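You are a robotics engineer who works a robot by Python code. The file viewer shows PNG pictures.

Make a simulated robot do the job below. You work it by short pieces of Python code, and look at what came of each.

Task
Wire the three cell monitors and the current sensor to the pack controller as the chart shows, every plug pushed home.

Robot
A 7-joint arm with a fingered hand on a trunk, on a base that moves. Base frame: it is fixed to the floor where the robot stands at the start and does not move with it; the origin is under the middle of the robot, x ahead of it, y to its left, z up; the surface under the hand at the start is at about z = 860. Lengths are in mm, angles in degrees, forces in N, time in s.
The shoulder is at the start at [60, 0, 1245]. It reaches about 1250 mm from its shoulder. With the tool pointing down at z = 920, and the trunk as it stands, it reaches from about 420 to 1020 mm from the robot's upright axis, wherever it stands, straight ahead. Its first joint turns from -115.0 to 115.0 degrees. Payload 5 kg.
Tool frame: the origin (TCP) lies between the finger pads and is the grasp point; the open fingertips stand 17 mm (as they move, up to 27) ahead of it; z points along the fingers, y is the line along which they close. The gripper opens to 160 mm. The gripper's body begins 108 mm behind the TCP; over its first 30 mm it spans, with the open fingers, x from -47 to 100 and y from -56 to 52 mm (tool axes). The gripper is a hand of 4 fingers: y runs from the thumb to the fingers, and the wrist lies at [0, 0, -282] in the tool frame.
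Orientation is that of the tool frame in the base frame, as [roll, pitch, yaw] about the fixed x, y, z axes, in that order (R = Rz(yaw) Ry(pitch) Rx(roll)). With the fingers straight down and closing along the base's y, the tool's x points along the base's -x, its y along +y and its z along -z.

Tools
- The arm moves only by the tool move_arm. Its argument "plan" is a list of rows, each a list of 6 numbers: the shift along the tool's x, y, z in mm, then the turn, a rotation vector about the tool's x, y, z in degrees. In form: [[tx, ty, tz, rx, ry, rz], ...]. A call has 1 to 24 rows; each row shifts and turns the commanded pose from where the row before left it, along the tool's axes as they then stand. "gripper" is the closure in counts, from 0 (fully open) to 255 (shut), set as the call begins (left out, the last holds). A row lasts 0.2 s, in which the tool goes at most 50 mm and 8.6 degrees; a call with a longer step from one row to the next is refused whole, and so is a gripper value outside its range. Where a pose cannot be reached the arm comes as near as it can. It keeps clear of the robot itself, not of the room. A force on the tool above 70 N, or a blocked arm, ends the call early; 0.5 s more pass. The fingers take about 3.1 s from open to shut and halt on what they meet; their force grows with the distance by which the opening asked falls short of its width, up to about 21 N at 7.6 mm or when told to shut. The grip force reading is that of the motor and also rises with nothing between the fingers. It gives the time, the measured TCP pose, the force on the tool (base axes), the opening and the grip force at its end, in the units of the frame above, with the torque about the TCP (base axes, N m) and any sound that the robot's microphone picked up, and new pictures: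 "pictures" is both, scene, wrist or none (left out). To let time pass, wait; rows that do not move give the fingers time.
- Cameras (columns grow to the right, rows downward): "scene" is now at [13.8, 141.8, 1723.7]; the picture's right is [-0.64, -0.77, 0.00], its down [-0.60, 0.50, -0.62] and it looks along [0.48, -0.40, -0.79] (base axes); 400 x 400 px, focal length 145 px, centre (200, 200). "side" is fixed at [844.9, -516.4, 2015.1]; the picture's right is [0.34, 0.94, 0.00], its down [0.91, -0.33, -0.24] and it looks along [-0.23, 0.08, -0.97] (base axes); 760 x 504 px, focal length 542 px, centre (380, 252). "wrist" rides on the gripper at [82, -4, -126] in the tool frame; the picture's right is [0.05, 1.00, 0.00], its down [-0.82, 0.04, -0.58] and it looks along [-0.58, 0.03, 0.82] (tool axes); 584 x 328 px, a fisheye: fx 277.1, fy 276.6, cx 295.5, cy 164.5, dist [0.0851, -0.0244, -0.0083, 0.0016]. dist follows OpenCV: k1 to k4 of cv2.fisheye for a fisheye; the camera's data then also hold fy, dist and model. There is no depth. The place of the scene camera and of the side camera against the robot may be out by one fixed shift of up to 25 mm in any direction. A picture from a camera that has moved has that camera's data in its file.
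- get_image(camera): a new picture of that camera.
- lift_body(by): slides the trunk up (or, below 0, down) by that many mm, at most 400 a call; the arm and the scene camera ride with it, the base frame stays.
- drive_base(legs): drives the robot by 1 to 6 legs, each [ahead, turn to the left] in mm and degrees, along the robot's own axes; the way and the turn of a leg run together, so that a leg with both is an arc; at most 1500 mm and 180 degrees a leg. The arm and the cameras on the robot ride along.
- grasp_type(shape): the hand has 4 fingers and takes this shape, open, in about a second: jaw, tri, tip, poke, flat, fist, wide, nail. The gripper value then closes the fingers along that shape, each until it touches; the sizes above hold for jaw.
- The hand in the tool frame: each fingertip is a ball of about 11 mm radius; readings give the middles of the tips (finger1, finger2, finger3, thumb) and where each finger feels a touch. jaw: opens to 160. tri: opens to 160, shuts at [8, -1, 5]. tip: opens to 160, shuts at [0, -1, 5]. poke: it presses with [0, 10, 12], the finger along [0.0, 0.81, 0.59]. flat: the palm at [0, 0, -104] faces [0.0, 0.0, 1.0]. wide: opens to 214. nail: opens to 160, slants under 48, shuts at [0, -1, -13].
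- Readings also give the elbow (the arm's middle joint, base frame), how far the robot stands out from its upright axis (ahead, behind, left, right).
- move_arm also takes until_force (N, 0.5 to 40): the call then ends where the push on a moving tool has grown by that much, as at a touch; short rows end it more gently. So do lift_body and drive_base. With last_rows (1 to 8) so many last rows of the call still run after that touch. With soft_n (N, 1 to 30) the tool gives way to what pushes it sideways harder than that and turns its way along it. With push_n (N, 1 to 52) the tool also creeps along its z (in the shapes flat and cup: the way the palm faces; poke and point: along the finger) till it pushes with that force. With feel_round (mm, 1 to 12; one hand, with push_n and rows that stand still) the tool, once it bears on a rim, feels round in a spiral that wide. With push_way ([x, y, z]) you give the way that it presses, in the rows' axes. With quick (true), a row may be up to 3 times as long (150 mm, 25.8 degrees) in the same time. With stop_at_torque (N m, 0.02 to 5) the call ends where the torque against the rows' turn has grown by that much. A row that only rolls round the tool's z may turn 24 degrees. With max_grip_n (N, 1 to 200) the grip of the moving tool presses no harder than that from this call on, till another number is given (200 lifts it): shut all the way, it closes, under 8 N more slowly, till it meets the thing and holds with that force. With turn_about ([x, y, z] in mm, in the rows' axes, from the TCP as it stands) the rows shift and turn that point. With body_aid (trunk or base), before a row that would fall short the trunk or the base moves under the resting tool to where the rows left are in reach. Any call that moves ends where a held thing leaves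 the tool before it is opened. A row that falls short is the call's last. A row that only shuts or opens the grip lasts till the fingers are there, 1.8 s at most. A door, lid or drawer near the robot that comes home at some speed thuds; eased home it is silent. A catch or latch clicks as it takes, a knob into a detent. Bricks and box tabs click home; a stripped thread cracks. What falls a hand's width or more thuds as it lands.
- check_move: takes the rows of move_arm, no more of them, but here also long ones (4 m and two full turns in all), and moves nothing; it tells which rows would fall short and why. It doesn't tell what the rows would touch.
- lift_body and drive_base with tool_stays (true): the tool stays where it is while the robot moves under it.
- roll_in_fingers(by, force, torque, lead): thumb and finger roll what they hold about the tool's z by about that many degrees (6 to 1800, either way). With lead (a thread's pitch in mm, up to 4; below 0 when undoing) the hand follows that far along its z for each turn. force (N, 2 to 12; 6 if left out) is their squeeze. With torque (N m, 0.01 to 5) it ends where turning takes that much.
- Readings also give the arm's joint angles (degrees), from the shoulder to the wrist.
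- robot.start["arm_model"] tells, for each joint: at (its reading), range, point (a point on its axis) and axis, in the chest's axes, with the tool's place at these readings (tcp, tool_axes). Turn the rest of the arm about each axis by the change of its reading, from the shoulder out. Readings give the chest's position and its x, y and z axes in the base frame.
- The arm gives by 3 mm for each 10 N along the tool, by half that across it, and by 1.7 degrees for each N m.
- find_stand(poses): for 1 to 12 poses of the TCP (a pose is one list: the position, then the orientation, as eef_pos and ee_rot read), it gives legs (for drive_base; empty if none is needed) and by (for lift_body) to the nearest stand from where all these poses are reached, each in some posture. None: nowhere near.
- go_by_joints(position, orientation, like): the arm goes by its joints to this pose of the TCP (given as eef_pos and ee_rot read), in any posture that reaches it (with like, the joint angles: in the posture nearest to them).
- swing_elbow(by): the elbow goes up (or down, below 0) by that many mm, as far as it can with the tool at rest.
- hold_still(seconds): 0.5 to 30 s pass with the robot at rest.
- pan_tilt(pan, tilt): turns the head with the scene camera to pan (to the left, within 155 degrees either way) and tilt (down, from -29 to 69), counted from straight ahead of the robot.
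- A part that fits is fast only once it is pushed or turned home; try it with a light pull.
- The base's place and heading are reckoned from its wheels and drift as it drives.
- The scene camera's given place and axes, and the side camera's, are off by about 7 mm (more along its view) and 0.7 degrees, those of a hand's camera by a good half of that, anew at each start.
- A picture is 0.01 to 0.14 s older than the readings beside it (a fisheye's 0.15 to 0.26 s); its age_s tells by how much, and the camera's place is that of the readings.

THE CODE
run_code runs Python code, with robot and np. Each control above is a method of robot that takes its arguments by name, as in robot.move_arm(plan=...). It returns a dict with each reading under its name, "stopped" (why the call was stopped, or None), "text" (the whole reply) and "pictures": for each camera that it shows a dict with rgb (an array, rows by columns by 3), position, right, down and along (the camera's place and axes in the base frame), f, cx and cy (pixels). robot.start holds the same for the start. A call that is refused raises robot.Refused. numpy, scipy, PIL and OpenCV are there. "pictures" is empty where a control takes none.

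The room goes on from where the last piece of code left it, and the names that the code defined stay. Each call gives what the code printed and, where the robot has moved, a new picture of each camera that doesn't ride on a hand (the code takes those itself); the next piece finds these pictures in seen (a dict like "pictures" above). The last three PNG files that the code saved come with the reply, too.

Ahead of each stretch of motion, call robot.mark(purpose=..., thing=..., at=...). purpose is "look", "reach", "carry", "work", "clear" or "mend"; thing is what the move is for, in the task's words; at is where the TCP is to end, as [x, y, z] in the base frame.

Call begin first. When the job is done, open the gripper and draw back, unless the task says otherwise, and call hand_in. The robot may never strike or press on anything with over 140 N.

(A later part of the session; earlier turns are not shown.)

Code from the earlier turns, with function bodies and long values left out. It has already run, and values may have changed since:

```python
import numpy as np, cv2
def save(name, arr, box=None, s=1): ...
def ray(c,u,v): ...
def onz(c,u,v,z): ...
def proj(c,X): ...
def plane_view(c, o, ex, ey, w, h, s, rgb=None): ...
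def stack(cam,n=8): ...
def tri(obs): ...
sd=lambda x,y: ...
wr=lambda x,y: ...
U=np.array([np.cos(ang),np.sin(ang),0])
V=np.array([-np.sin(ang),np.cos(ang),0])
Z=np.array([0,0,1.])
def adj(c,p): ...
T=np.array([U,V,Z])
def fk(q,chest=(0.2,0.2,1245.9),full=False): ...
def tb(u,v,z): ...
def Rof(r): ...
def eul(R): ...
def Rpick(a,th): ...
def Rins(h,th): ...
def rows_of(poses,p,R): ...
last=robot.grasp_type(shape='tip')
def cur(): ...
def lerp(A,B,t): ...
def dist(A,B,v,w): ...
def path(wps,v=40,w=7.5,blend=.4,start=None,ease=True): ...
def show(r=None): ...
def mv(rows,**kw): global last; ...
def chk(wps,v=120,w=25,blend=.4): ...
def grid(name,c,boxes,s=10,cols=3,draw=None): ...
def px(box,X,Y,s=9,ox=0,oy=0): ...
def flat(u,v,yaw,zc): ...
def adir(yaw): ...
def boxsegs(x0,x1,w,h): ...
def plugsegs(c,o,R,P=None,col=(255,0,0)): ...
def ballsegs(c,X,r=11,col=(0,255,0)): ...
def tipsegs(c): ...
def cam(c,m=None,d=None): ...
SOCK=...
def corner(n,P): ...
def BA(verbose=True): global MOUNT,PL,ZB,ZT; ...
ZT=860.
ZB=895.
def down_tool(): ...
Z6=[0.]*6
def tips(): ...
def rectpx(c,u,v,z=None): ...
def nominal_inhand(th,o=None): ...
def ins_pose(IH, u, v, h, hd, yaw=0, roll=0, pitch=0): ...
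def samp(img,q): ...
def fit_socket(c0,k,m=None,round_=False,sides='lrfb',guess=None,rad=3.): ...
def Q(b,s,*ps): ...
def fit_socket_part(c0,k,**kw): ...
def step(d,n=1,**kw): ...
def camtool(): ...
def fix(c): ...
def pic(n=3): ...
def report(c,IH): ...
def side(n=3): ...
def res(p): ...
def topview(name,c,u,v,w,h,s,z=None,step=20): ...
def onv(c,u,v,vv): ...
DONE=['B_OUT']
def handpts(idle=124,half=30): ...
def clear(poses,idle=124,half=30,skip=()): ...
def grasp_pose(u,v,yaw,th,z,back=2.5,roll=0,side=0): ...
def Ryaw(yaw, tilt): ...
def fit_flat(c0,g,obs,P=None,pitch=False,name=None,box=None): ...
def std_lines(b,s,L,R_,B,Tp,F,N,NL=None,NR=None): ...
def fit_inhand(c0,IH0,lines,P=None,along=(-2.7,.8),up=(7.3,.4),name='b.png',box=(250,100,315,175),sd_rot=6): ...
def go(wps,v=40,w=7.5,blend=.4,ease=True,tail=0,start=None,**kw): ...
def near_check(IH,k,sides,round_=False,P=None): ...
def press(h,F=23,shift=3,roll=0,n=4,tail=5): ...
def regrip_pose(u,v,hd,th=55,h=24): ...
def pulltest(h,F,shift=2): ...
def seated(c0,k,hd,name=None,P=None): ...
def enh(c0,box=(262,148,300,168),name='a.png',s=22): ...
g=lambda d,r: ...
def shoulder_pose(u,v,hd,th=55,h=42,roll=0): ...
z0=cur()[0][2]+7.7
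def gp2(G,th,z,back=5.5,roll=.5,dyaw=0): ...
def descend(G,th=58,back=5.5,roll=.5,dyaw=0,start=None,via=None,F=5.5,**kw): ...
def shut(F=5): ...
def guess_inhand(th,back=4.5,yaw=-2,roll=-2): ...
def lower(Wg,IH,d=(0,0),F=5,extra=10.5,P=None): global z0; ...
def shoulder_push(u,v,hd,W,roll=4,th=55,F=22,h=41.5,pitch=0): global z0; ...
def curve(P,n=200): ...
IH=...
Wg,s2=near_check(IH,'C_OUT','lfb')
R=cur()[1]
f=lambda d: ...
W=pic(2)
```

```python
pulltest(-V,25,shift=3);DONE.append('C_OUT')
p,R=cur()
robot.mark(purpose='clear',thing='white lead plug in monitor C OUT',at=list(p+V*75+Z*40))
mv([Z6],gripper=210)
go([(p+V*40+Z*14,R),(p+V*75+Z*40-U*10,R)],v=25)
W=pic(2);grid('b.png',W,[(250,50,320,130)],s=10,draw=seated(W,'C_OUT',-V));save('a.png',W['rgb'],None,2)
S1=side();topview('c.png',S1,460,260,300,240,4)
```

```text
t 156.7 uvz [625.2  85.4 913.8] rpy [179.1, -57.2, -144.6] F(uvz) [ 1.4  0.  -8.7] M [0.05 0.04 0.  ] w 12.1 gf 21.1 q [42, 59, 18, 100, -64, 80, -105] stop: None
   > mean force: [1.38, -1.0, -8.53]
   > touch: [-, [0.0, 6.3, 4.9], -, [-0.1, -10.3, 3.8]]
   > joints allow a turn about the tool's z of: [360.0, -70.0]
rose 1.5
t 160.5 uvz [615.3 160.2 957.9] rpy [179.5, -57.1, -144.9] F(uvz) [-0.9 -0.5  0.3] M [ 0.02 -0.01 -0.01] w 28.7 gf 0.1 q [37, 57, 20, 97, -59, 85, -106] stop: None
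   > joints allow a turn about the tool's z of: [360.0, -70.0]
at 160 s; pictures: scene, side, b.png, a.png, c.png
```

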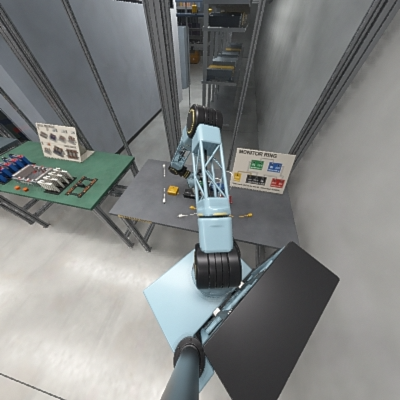

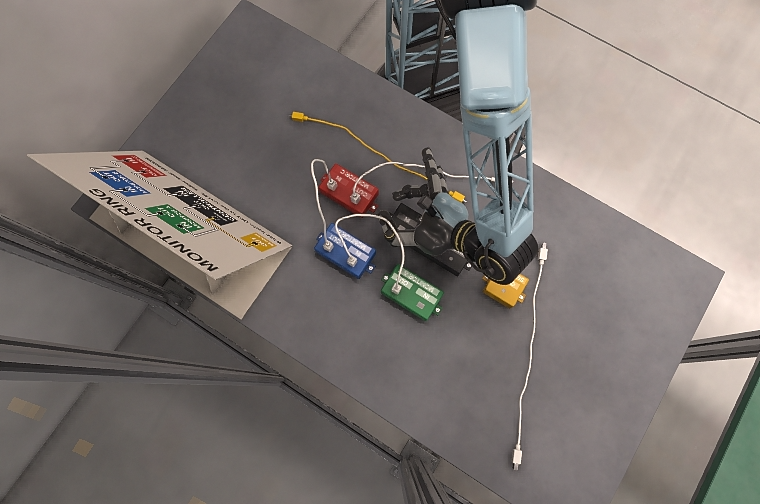

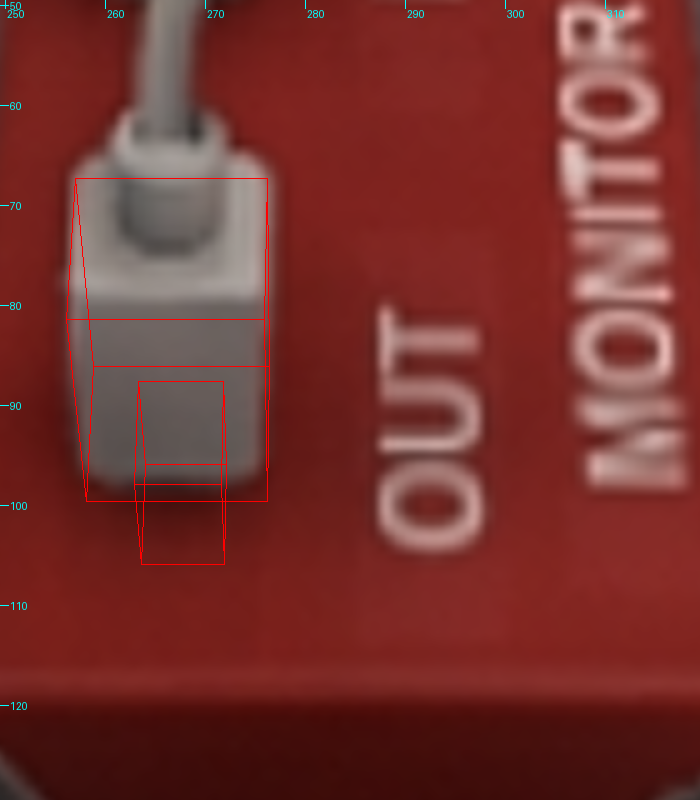

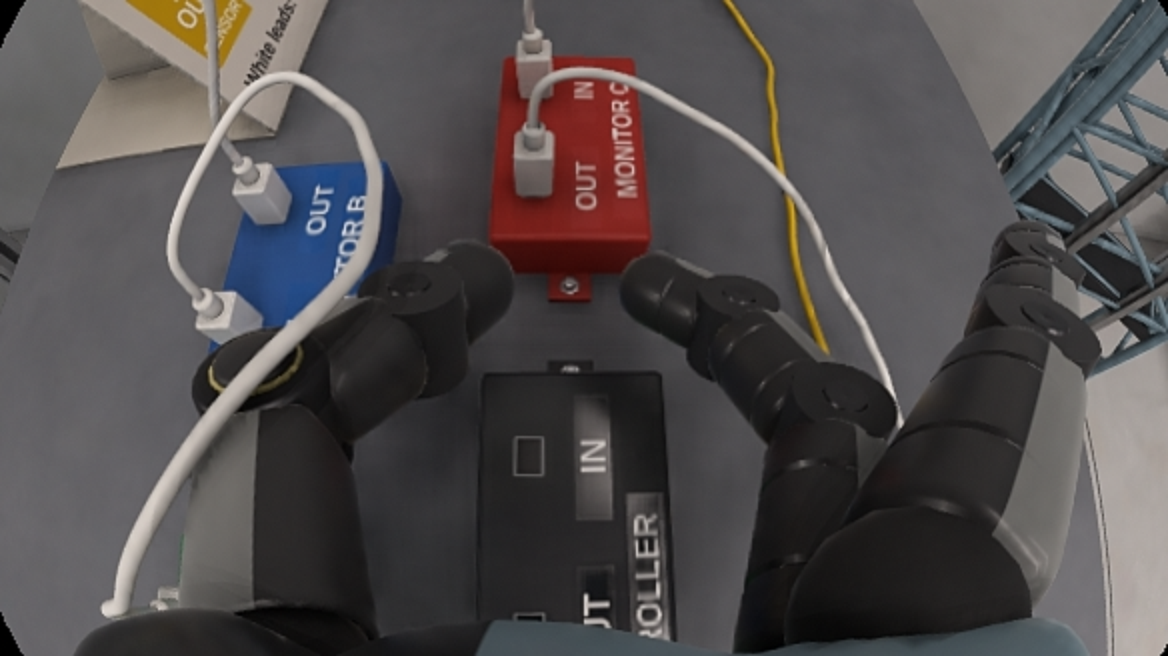

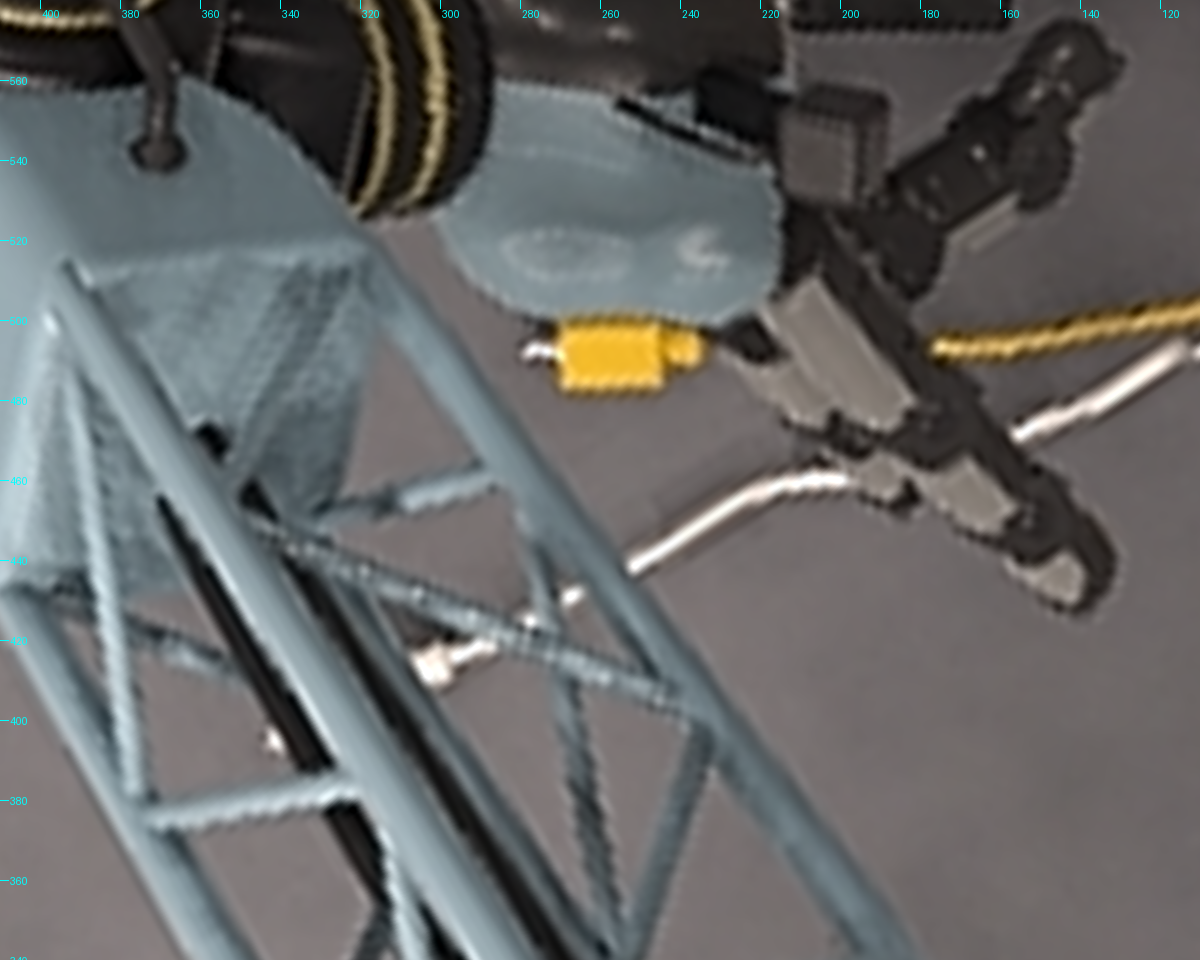

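```python
DONE=list(dict.fromkeys(DONE))
a1=T@onz(S1,495,179.5,ZT+14);a2=T@onz(S1,511,181,ZT+14);print(a1.round(),a2.round(),(T@onz(S1,501,180,ZT+14)).round())
G=(402,322,114)
p,R=cur()
wp=[(p-U*85+V*25+Z*5,R),(tb(440,270,990),Ryaw(-78,20)),grasp_pose(*G,72,960)]
ps=chk(wp+[grasp_pose(*G,60,900),grasp_pose(*G,57,875)],v=40,w=10,blend=.2);clear(path(wp))
IHn=guess_inhand(57,6,-1)
wp2=[(tb(415,310,945),Ryaw(-68,-24)),(tb(460,250,985),Ryaw(-80,15)),(tb(530,205,962),Ryaw(-90,52)),ins_pose(IHn,*SOCK['K_IN'],22,-V)]
ps=chk(wp+[grasp_pose(*G,57,875)]+wp2,v=50,w=12,blend=.15);clear(path(wp2,start=grasp_pose(*G,58,895)),94,19);clear([ins_pose(IHn,*SOCK['K_IN'],-12.6,-V)],94,19)
```

```text
[413. 307. 874.] [397. 339. 874.] [407. 319. 874.]
13 rows: every row is in reach
clearance: {}
20 rows: every row is in reach
clearance: {'K': (39, 14, [0.0, -23.0, 7.0]), 'table': (28, 0, [30.0, 94.0, 5.0])}
clearance: {'K': (5, 0, [0.0, -23.0, 7.0]), 'A': (29, 0, [0.0, -44.0, -20.0]), 'B': (43, 0, [0.0, -28.0, 0.0]), 'A_OUT': (42, 0, [0.0, -59.0, -60.0]), 'table': (17, 0, [-30.0, 94.0, 5.0])}
at 160 s; pictures: scene, side
```

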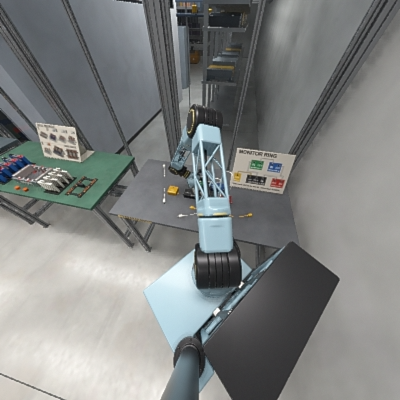

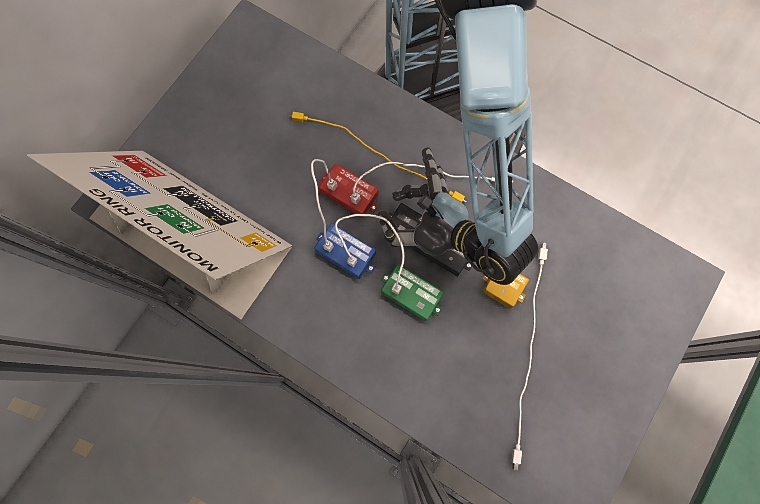

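```python
G=(405,322,115);wp[-1]=grasp_pose(*G,72,960)
robot.mark(purpose='reach',thing='white lead plug for controller IN',at=list(grasp_pose(*G,57,875)[0]))
go(wp,v=35,w=8)
W=pic(3);save('a.png',W['rgb'],None,2);topview('c.png',cam(W),G[0],G[1],100,80,10,z=ZT+14.7,step=10)
```

```text
t 163.8 uvz [404.2 319.1 963.5] rpy [180.0, 17.6, -117.6] F(uvz) [-1.2 -0.3  0.7] M [-0.02  0.01  0.  ] w 28.7 gf 0.0 q [75, 45, 57, 135, -51, 24, -133] stop: None
   > joints allow a turn about the tool's z of: [360.0, -60.0]
at 164 s; pictures: scene, side, a.png, c.png
```

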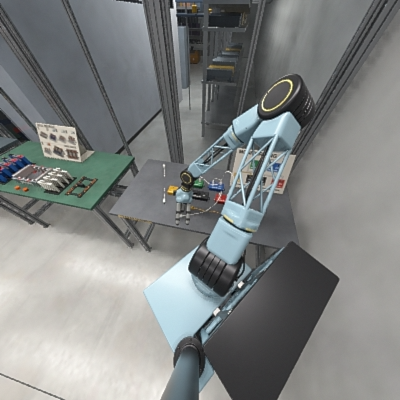

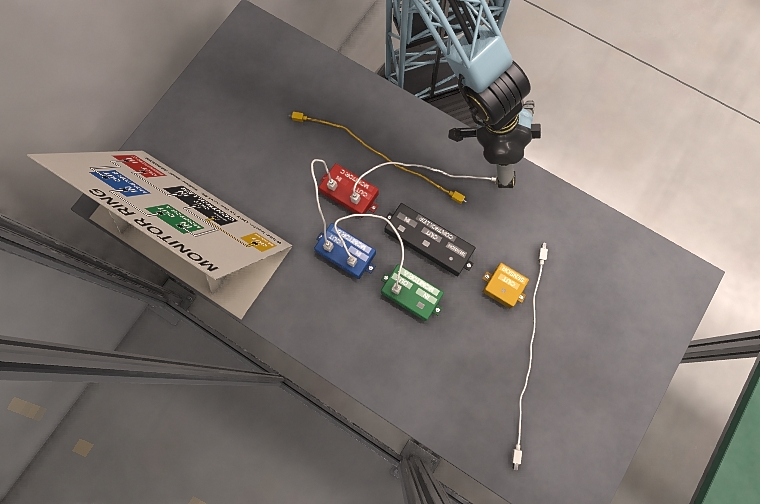

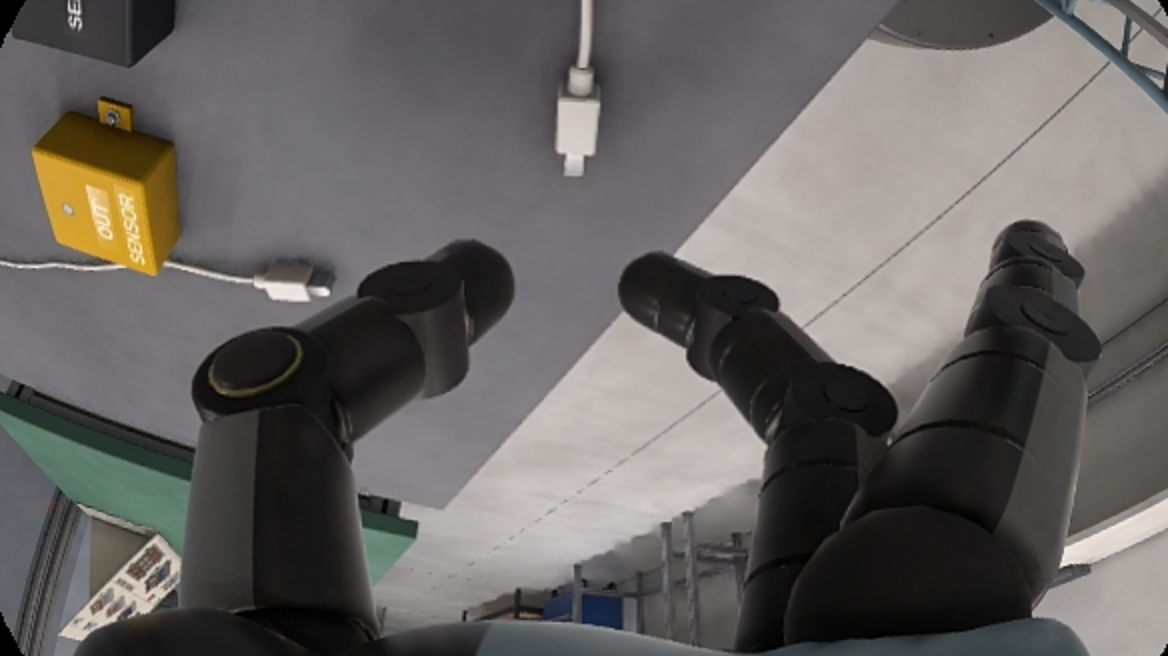

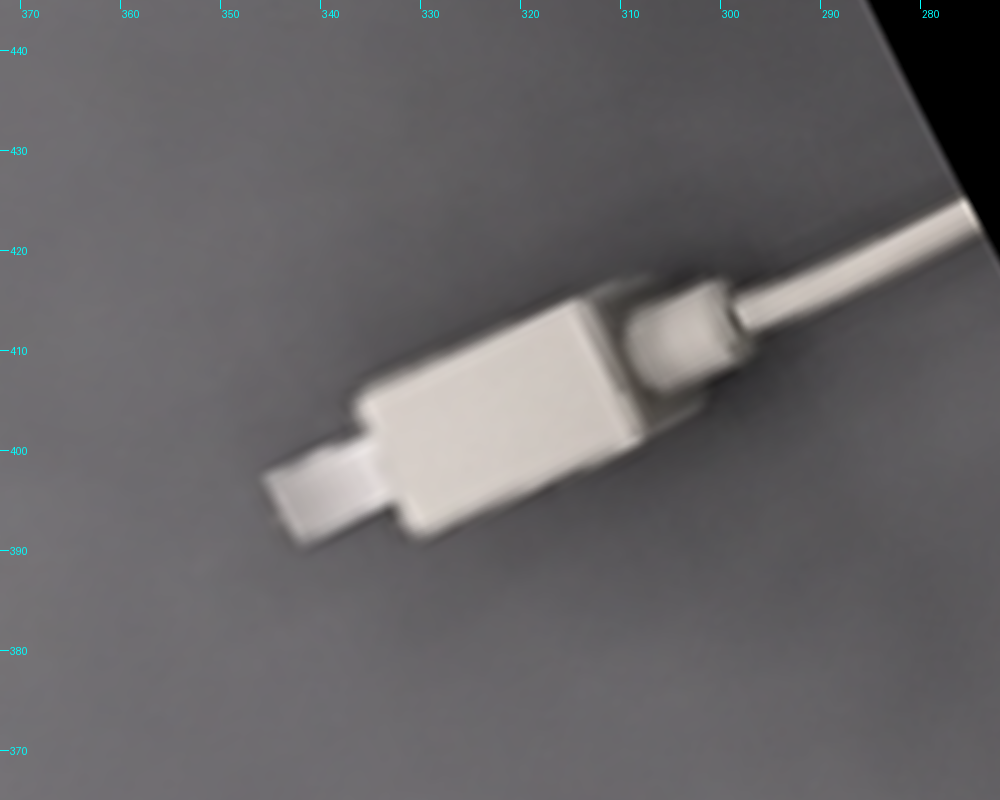

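```python
G=(403.2,322.0,114.0)
Wd=descend(G,th=57,dyaw=-2,back=6,start=W['tcp'])
```

```text
t 165.2 uvz [405.4 312.2 882.1] rpy [-179.6, 33.3, -119.8] F(uvz) [ 0.7 -0.  -0.2] M [-0.    0.01 -0.02] w 28.7 gf 0.0 q [82, 63, 51, 133, -56, 15, -142] stop: None
   > joints allow a turn about the tool's z of: [360.0, -50.0]
t 166.0 uvz [406.7 312.6 879.1] rpy [-179.2, 33.1, -119.6] F(uvz) [-0.6 -0.3  6.8] M [ 0.08 -0.05  0.  ] w 28.9 gf 0.0 q [82, 63, 51, 133, -57, 14, -142] stop: None
   > mean force: [-0.39, -0.13, 2.02]
   > touch: [-, [6.3, 23.3, 19.0], -, [8.4, -30.6, 19.1]]
   > joints allow a turn about the tool's z of: [360.0, -50.0]
tips tool [[30.1, 126.0, -14.7], [0.2, 24.9, 5.8], [-30.2, 124.9, -14.9], [-0.4, -26.6, 4.4]] heights [13.9, 14.2, 47.0, 16.3]
touch [None, [6.3, 23.3, 19.0], None, [8.4, -30.6, 19.1]]
at 166 s; pictures: scene, side, a.png
```

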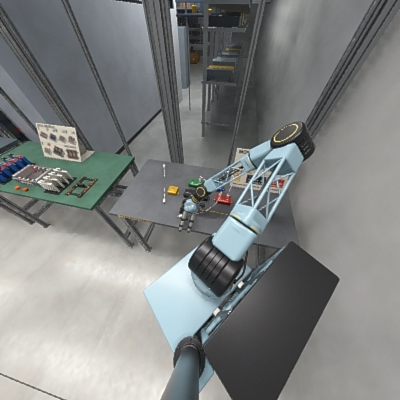

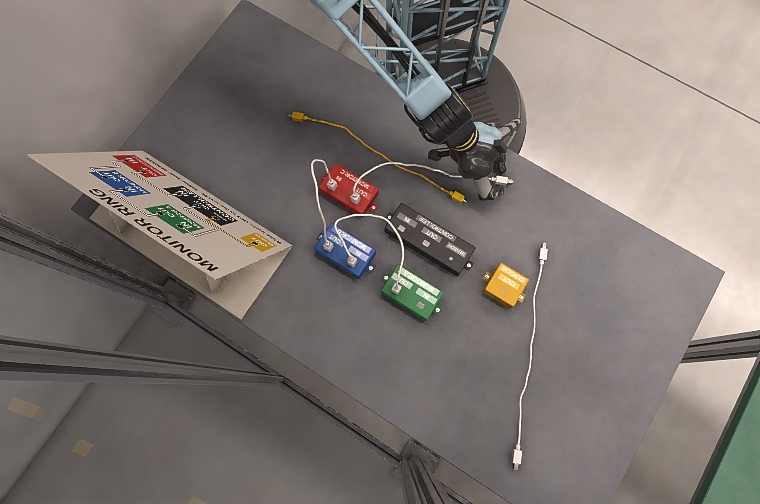

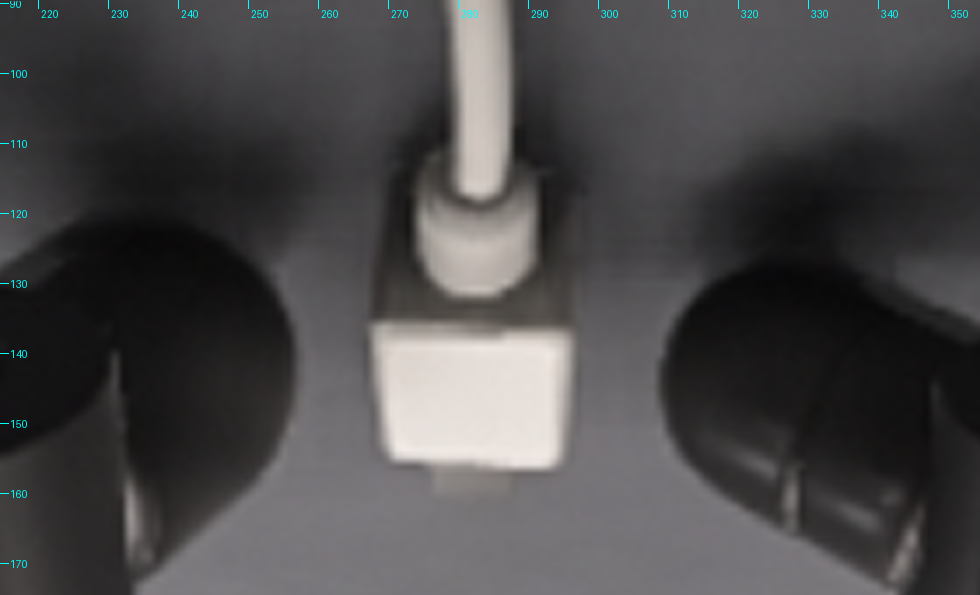

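```python
shut()
p,R=cur();IH=guess_inhand(57,5.7,-1.5)
hv=ins_pose(IH,SOCK['K_IN'][0],SOCK['K_IN'][1]-6,22,-V)
robot.mark(purpose='carry',thing='white lead plug to controller IN',at=list(hv[0]))
wp=wp2[:-1]+[hv]
go([(p+Z*20,R)],v=10);tips()
if last['width']>9:
    chk(wp,v=60,w=12);clear(path(wp),94,19)
    go(wp,v=30,w=7.5,tail=1);tips()
Wf=pic(3);save('c.png',Wf['rgb'],None,2);grid('b.png',Wf,[(245,100,320,190)],s=11);enh(Wf)
```

```text
t 166.7 uvz [406.7 312.  880. ] rpy [-179.0, 33.3, -119.5] F(uvz) [0.8 0.4 4. ] M [ 0.06 -0.12  0.  ] w 18.0 gf 0.0 q [82, 63, 51, 133, -57, 14, -142] stop: None
   > touch: [-, -, -, [7.6, -25.7, 19.6]]
   > joints allow a turn about the tool's z of: [360.0, -50.0]
t 168.1 uvz [406.4 311.8 897.6] rpy [-179.3, 33.4, -119.7] F(uvz) [0.1 0.4 0.5] M [-0.    0.01  0.  ] w 12.9 gf 9.5 q [84, 62, 54, 134, -55, 16, -142] stop: None
   > touch: [-, [-0.1, 6.2, 6.6], -, [0.5, -10.4, 4.1]]
   > joints allow a turn about the tool's z of: [360.0, -50.0]
tips tool [[29.5, 103.2, 1.6], [0.4, 14.3, 6.2], [-30.1, 103.9, 0.6], [0.3, -19.4, 4.2]] heights [19.4, 32.5, 53.0, 34.5]
touch [None, [-0.1, 6.2, 6.6], None, [0.5, -10.4, 4.1]]
9 rows: every row is in reach
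clearance: {'K': (39, 14, [0.0, -23.0, 7.0]), 'table': (25, 0, [30.0, 94.0, 5.0])}
t 172.1 uvz [626.4 197.9 950.7] rpy [176.8, -56.9, -142.0] F(uvz) [-0.6 -0.1 -0.8] M [ 0.02 -0.    0.  ] w 12.7 gf 9.7 q [35, 60, 22, 92, -58, 88, -108] stop: None
   > touch: [-, [0.2, 6.1, 6.1], -, [0.4, -10.0, 4.1]]
   > joints allow a turn about the tool's z of: [360.0, -70.0]
tips tool [[30.1, 96.2, 4.2], [0.4, 14.3, 6.2], [-30.3, 101.6, 1.9], [0.3, -19.4, 4.2]] heights [117.0, 88.5, 67.8, 88.5]
touch [None, [0.2, 6.1, 6.1], None, [0.4, -10.0, 4.1]]
at 172 s; pictures: scene, side, c.png, b.png, a.png
```

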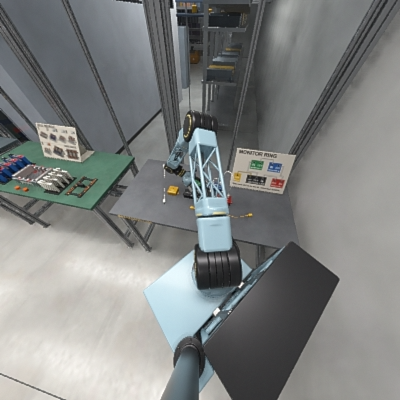

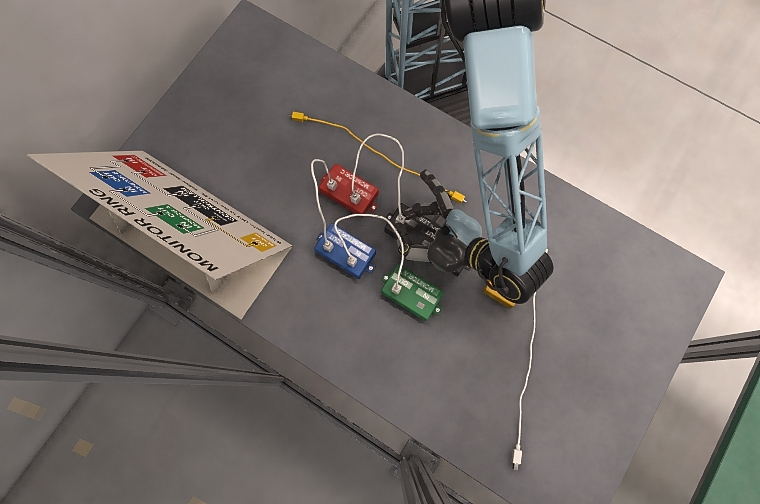

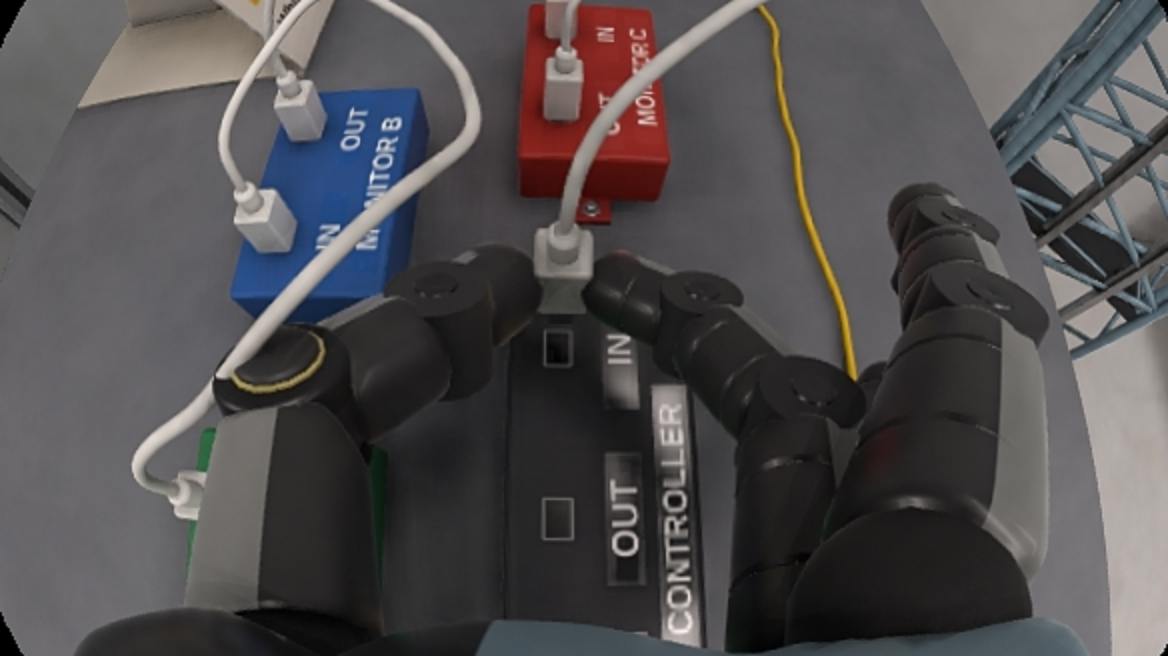

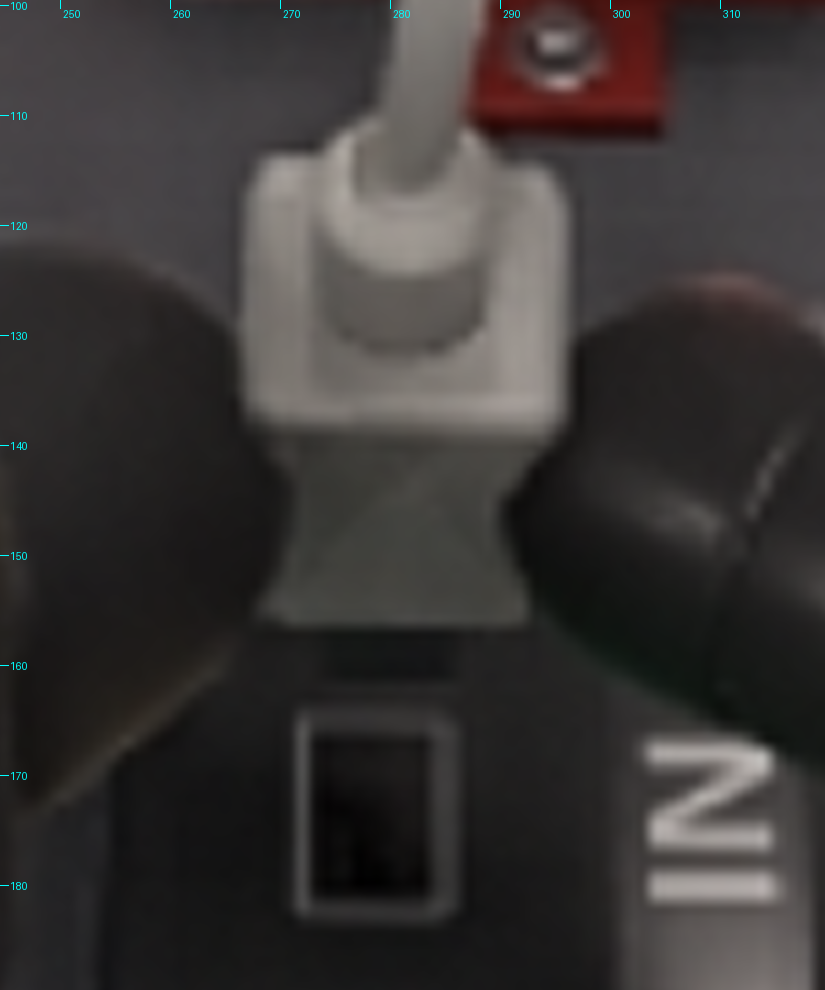

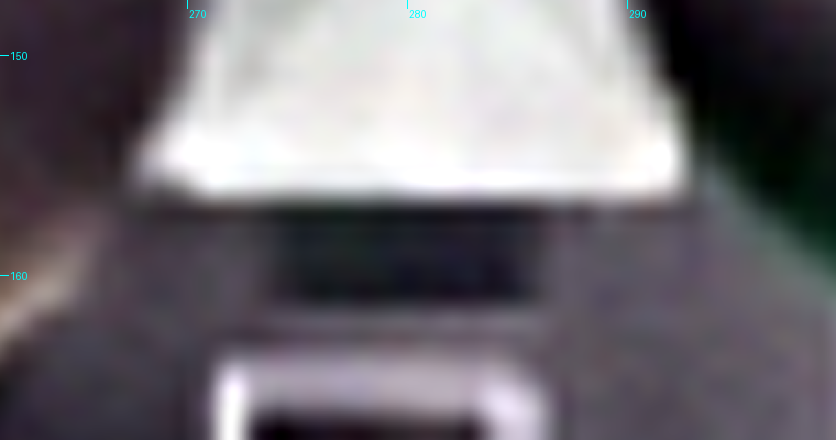

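```python
IH=fit_inhand(Wf,IH,std_lines((245,100),11,[(246,210),(243,395)],[(571,220),(568,405)],[(290,153),(525,165)],[(285,426),(525,434)],[(290,625),(500,629)],[(340,681),(440,682)],[(322,655)],[(459,655)]),along=(-5.5,.8),up=(7.0,.5),name='c.png')
report(Wf,IH);s=fit_socket(Wf,'K_IN');fit_socket(Wf,'K_OUT')
p,R=ins_pose(IH,*s[:2],-12.6,-V,roll=-1);print('thumb ball at home',(T@(p+R@np.array([0,-24,9.8]))-[0,0,ZB]).round(1))
go([ins_pose(IH,s[0],s[1],3,-V,roll=-1)],v=10,w=3,tail=2,start=Wf['tcp']);tips()
Wg,s2=near_check(IH,'K_IN','lfb');enh(Wg,(262,150,300,172),'a.png')
```

```text
turn [ 0.5  0.2 -0. ] res [-1.8  0.1  1.3  0.3  0.9 -0.4 -0.1 -0.3 -0.9 -0.5  0.   0.5 -1.   1.2] theta 56.9 nose tip [-21.7  -2.7  27. ] pinch in plug frame [-4.8 -0.7  6.6]
nose tip [628.3 187.2 917.8] height over top 24.1 axis lean (u,v) deg [-0.2 -0. ] yaw 0.7
K_IN [628.65 192.72] score 18.0
K_OUT [628.51 255.07] score 28.8
thumb ball at home [650.2 194.7  14.7]
t 173.3 uvz [624.9 204.8 929.9] rpy [178.9, -57.0, -143.1] F(uvz) [ 0.5  1.4 -0.1] M [ 0.02 -0.   -0.01] w 12.7 gf 10.0 q [34, 62, 21, 91, -59, 87, -106] stop: None
   > mean force: [0.35, -0.29, -0.21]
   > touch: [-, [0.4, 6.0, 6.8], -, [-0.2, -10.1, 4.2]]
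   > joints allow a turn about the tool's z of: [350.0, -70.0]
tips tool [[29.5, 93.5, 4.6], [0.4, 14.3, 6.2], [-29.8, 102.6, 2.5], [0.3, -19.4, 4.2]] heights [93.5, 67.4, 45.0, 68.1]
touch [None, [0.4, 6.0, 6.8], None, [-0.2, -10.1, 4.2]]
nose tip [627.9 193.2 896.6] height over top 3.0 axis lean (u,v) deg [ 1.  -0.2] yaw 0.0
K_IN [628.22 192.35] score 7.2
at 173 s; pictures: scene, side, c.png, b.png, a.png
```

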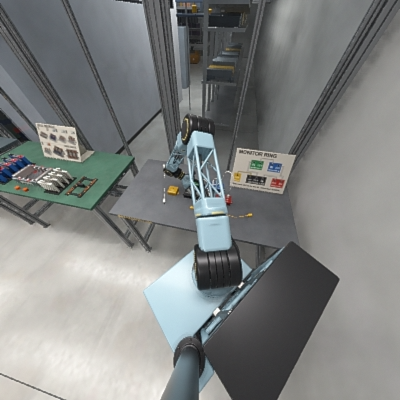

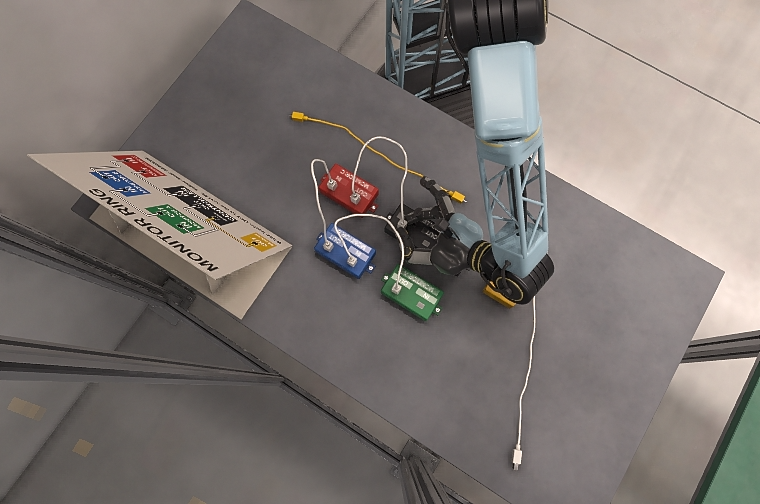

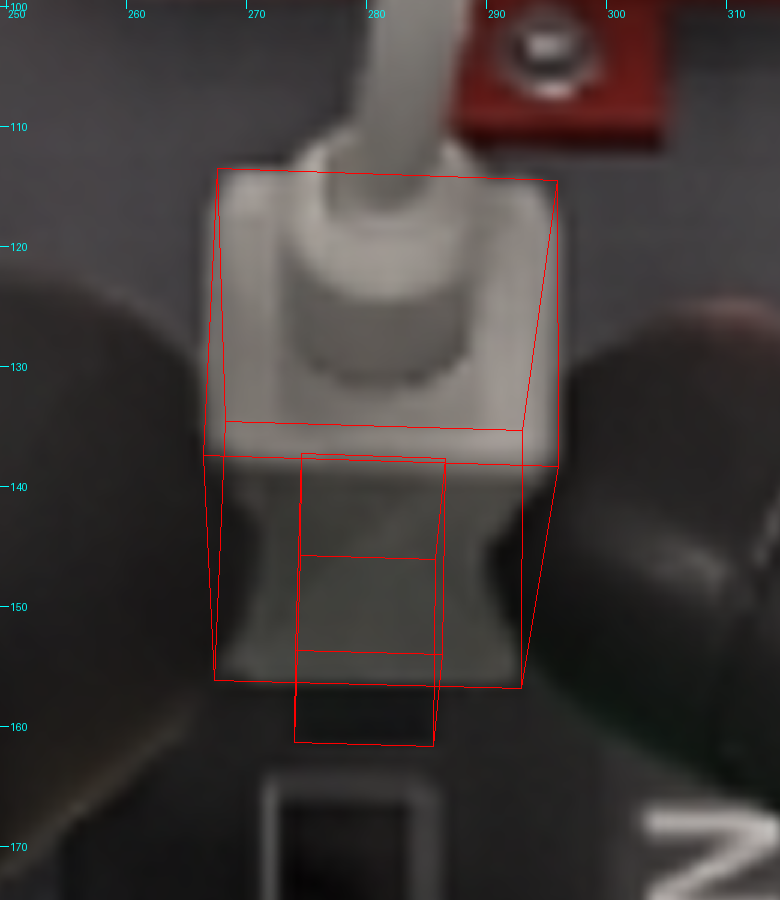

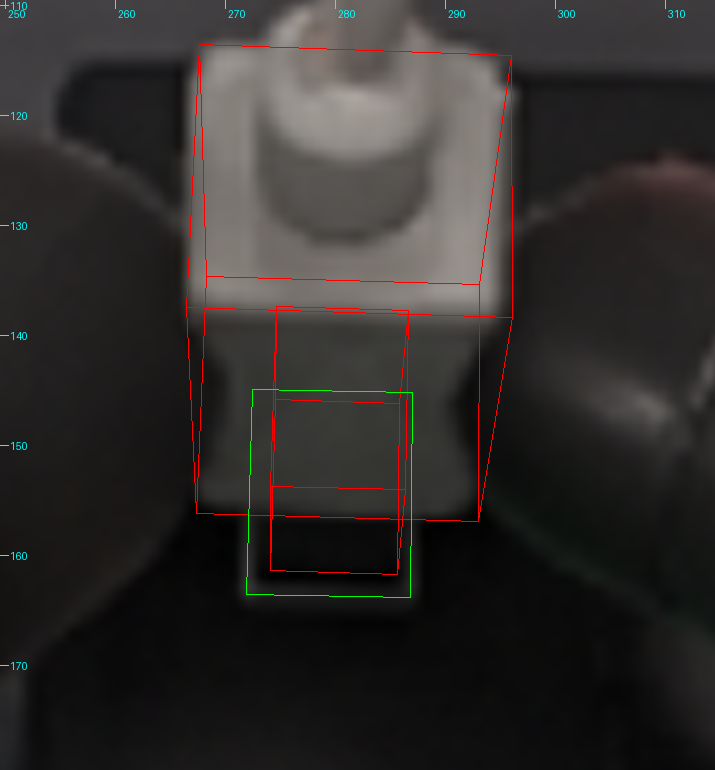

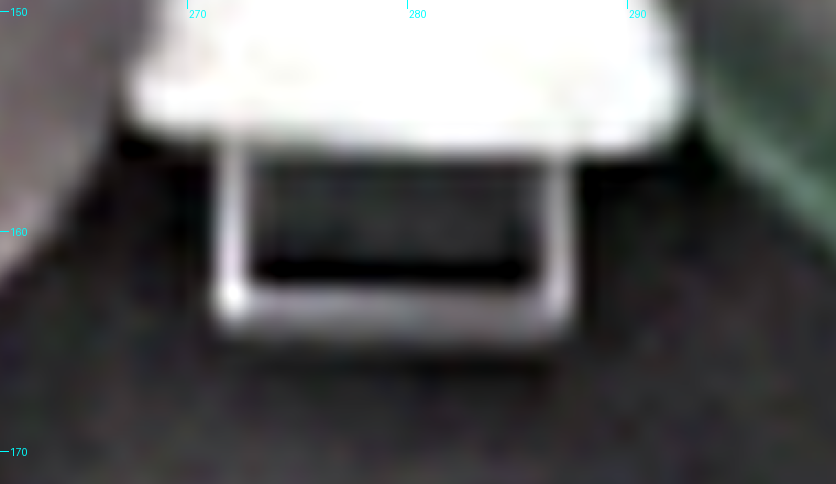

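```python
robot.mark(purpose='work',thing='white lead plug into controller IN',at=list(cur()[0]-Z*16))
W=lower(Wg,IH,(.15,-1.1))
if z0-cur()[0][2]>5:
    press(-V,F=24,shift=4,roll=-1.5,n=4,tail=4)
    W=pic(2);grid('a.png',W,[(240,95,325,180)],s=10)
```

```text
t 175.4 uvz [625.8 202.6 919.2] rpy [178.8, -57.1, -142.9] F(uvz) [-0.2  0.1 -2.3] M [ 0.01  0.04 -0.01] w 12.9 gf 20.9 q [34, 62, 21, 91, -59, 87, -106] stop: stopped in row 8: the force on the tool changed by as much as was asked; the commanded pose now lies on the row's line, as far along as the tool got
   > touch: [-, [0.3, 6.1, 4.6], -, [-0.1, -8.4, 4.3]]
   > joints allow a turn about the tool's z of: [350.0, -70.0]
   > stopped in row 8: the force on the tool changed by as much as was asked; the commanded pose now lies on the row's line, as far along as the tool got
depth 7.3
tips tool [[30.7, 94.7, 3.4], [0.4, 14.3, 6.2], [-29.8, 102.6, 2.5], [0.5, -19.1, 2.8]] heights [84.6, 56.7, 34.4, 58.3]
touch [None, [0.3, 6.1, 4.6], None, [-0.1, -8.4, 4.3]]
t 177.1 uvz [625.8 202.6 911.4] rpy [-177.7, -57.1, -145.9] F(uvz) [-0.3  4.7 25.6] M [-0.12  0.07  0.02] w 13.8 gf 20.7 q [33, 63, 20, 91, -60, 86, -104] stop: None
   > mean force: [3.84, 3.12, 19.88]
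   > touch: [-, [0.0, 6.4, 5.4], -, [0.3, -9.2, 2.9]]
   > joints allow a turn about the tool's z of: [350.0, -70.0]
   > heard: snap
tips tool [[30.0, 93.7, 3.9], [0.3, 14.2, 5.0], [-29.8, 102.6, 2.5], [0.5, -19.1, 2.8]] heights [72.8, 49.0, 23.2, 51.1]
touch [None, [0.0, 6.4, 5.4], None, [0.3, -9.2, 2.9]]
depth 15.1
at 177 s; pictures: scene, side, b.png, a.png
```

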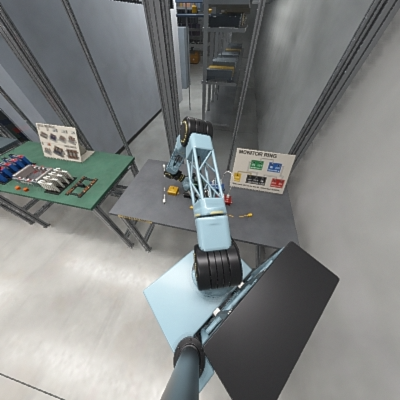

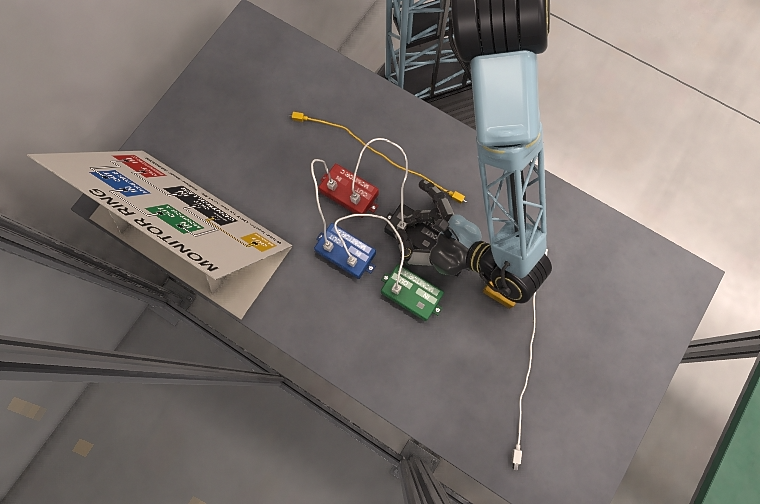

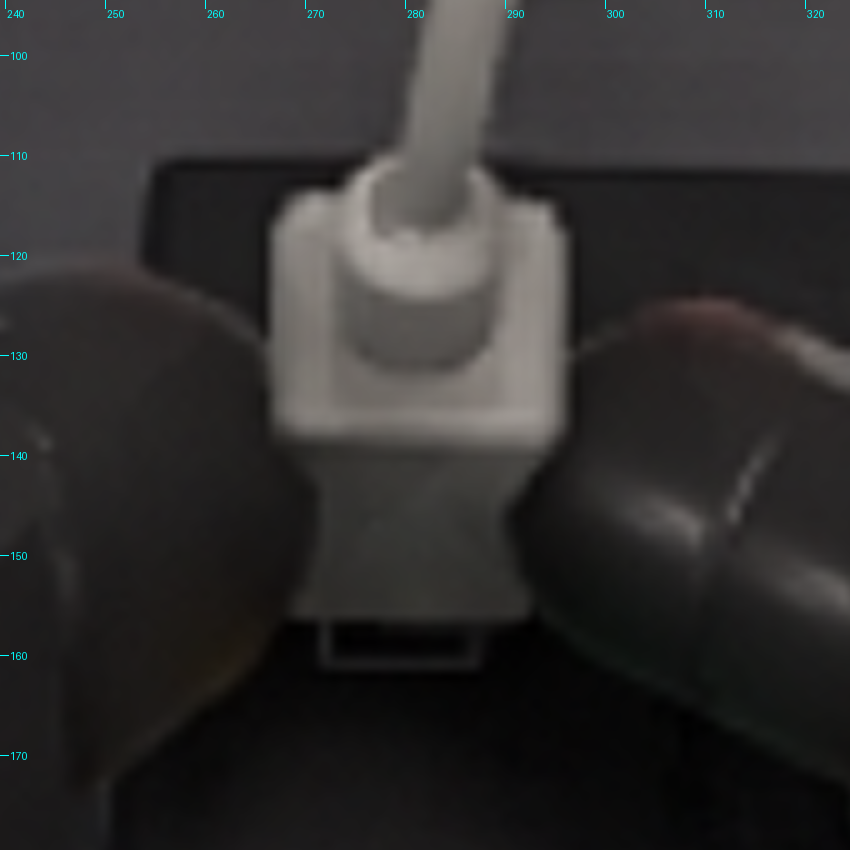

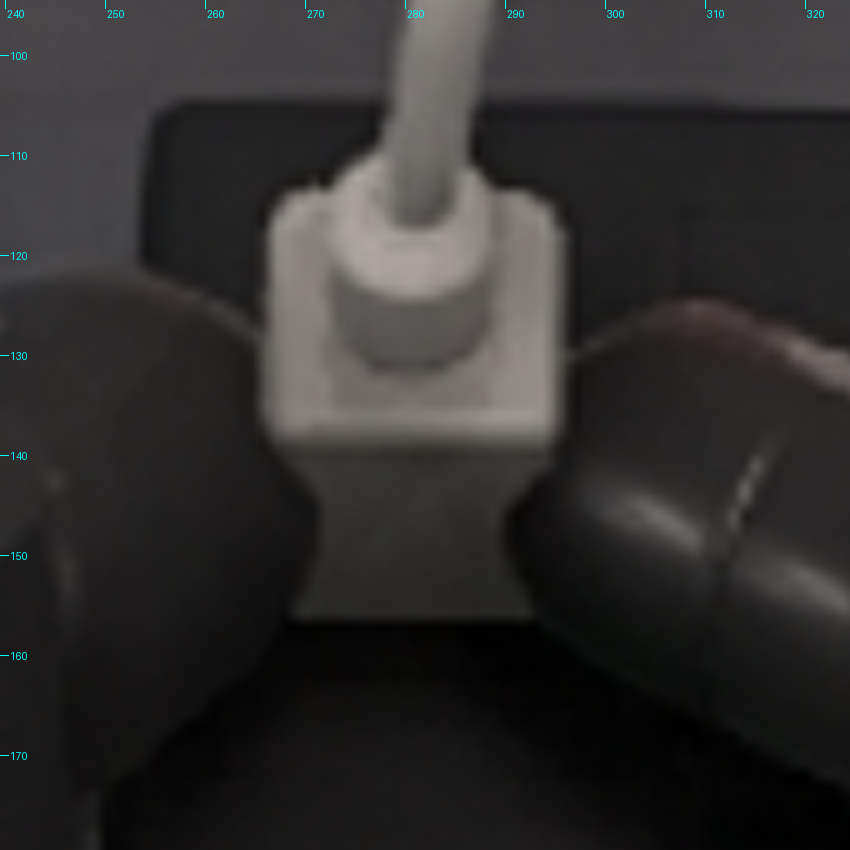

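```python
pulltest(-V,21,shift=3);DONE.append('K_IN')
p,R=cur()
robot.mark(purpose='clear',thing='white lead plug in controller IN',at=list(p+V*80+Z*40))
mv([Z6],gripper=210)
go([(p+V*40+Z*16,R),(p+V*80+Z*42-U*8,R)],v=25)
W=pic(2);grid('b.png',W,[(240,50,320,130)],s=10,draw=seated(W,'K_IN',-V));save('a.png',W['rgb'],None,2)
G=(897,636,19)
wp=[(tb(660,400,1020),Ryaw(-110,35)),grasp_pose(*G,70,955)]
ps=chk(wp+[grasp_pose(*G,60,900),grasp_pose(*G,57,875)],v=60,w=12,blend=.15)
print(robot.find_stand(poses=[list(map(float,np.concatenate([p,eul(R)]))) for p,R in [grasp_pose(*G,70,955),grasp_pose(*G,57,875),ins_pose(IH,*SOCK['A_IN'],-7,-V,roll=6)]])['text'])
```

```text
t 178.4 uvz [626.  201.8 914.4] rpy [-178.3, -56.9, -145.4] F(uvz) [-1.   0.9 -6.6] M [0.07 0.07 0.  ] w 13.5 gf 21.0 q [33, 63, 20, 92, -60, 86, -104] stop: None
   > mean force: [0.54, 1.71, -5.75]
   > touch: [-, [0.6, 6.6, 4.8], -, [0.9, -10.1, 3.3]]
   > joints allow a turn about the tool's z of: [350.0, -70.0]
rose 3.0
t 182.6 uvz [618.8 281.  957.4] rpy [-178.1, -57.0, -145.6] F(uvz) [-1.1 -1.2 -0.2] M [-0.02  0.    0.01] w 31.0 gf 0.1 q [28, 62, 22, 86, -55, 92, -106] stop: None
   > joints allow a turn about the tool's z of: [350.0, -70.0]
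10 rows: every row is in reach
legs: [[0.0, -26.6], [167.7, 0.0], [0.0, 26.6]]
by: 0.0
at 183 s; pictures: scene, side, b.png, a.png
```

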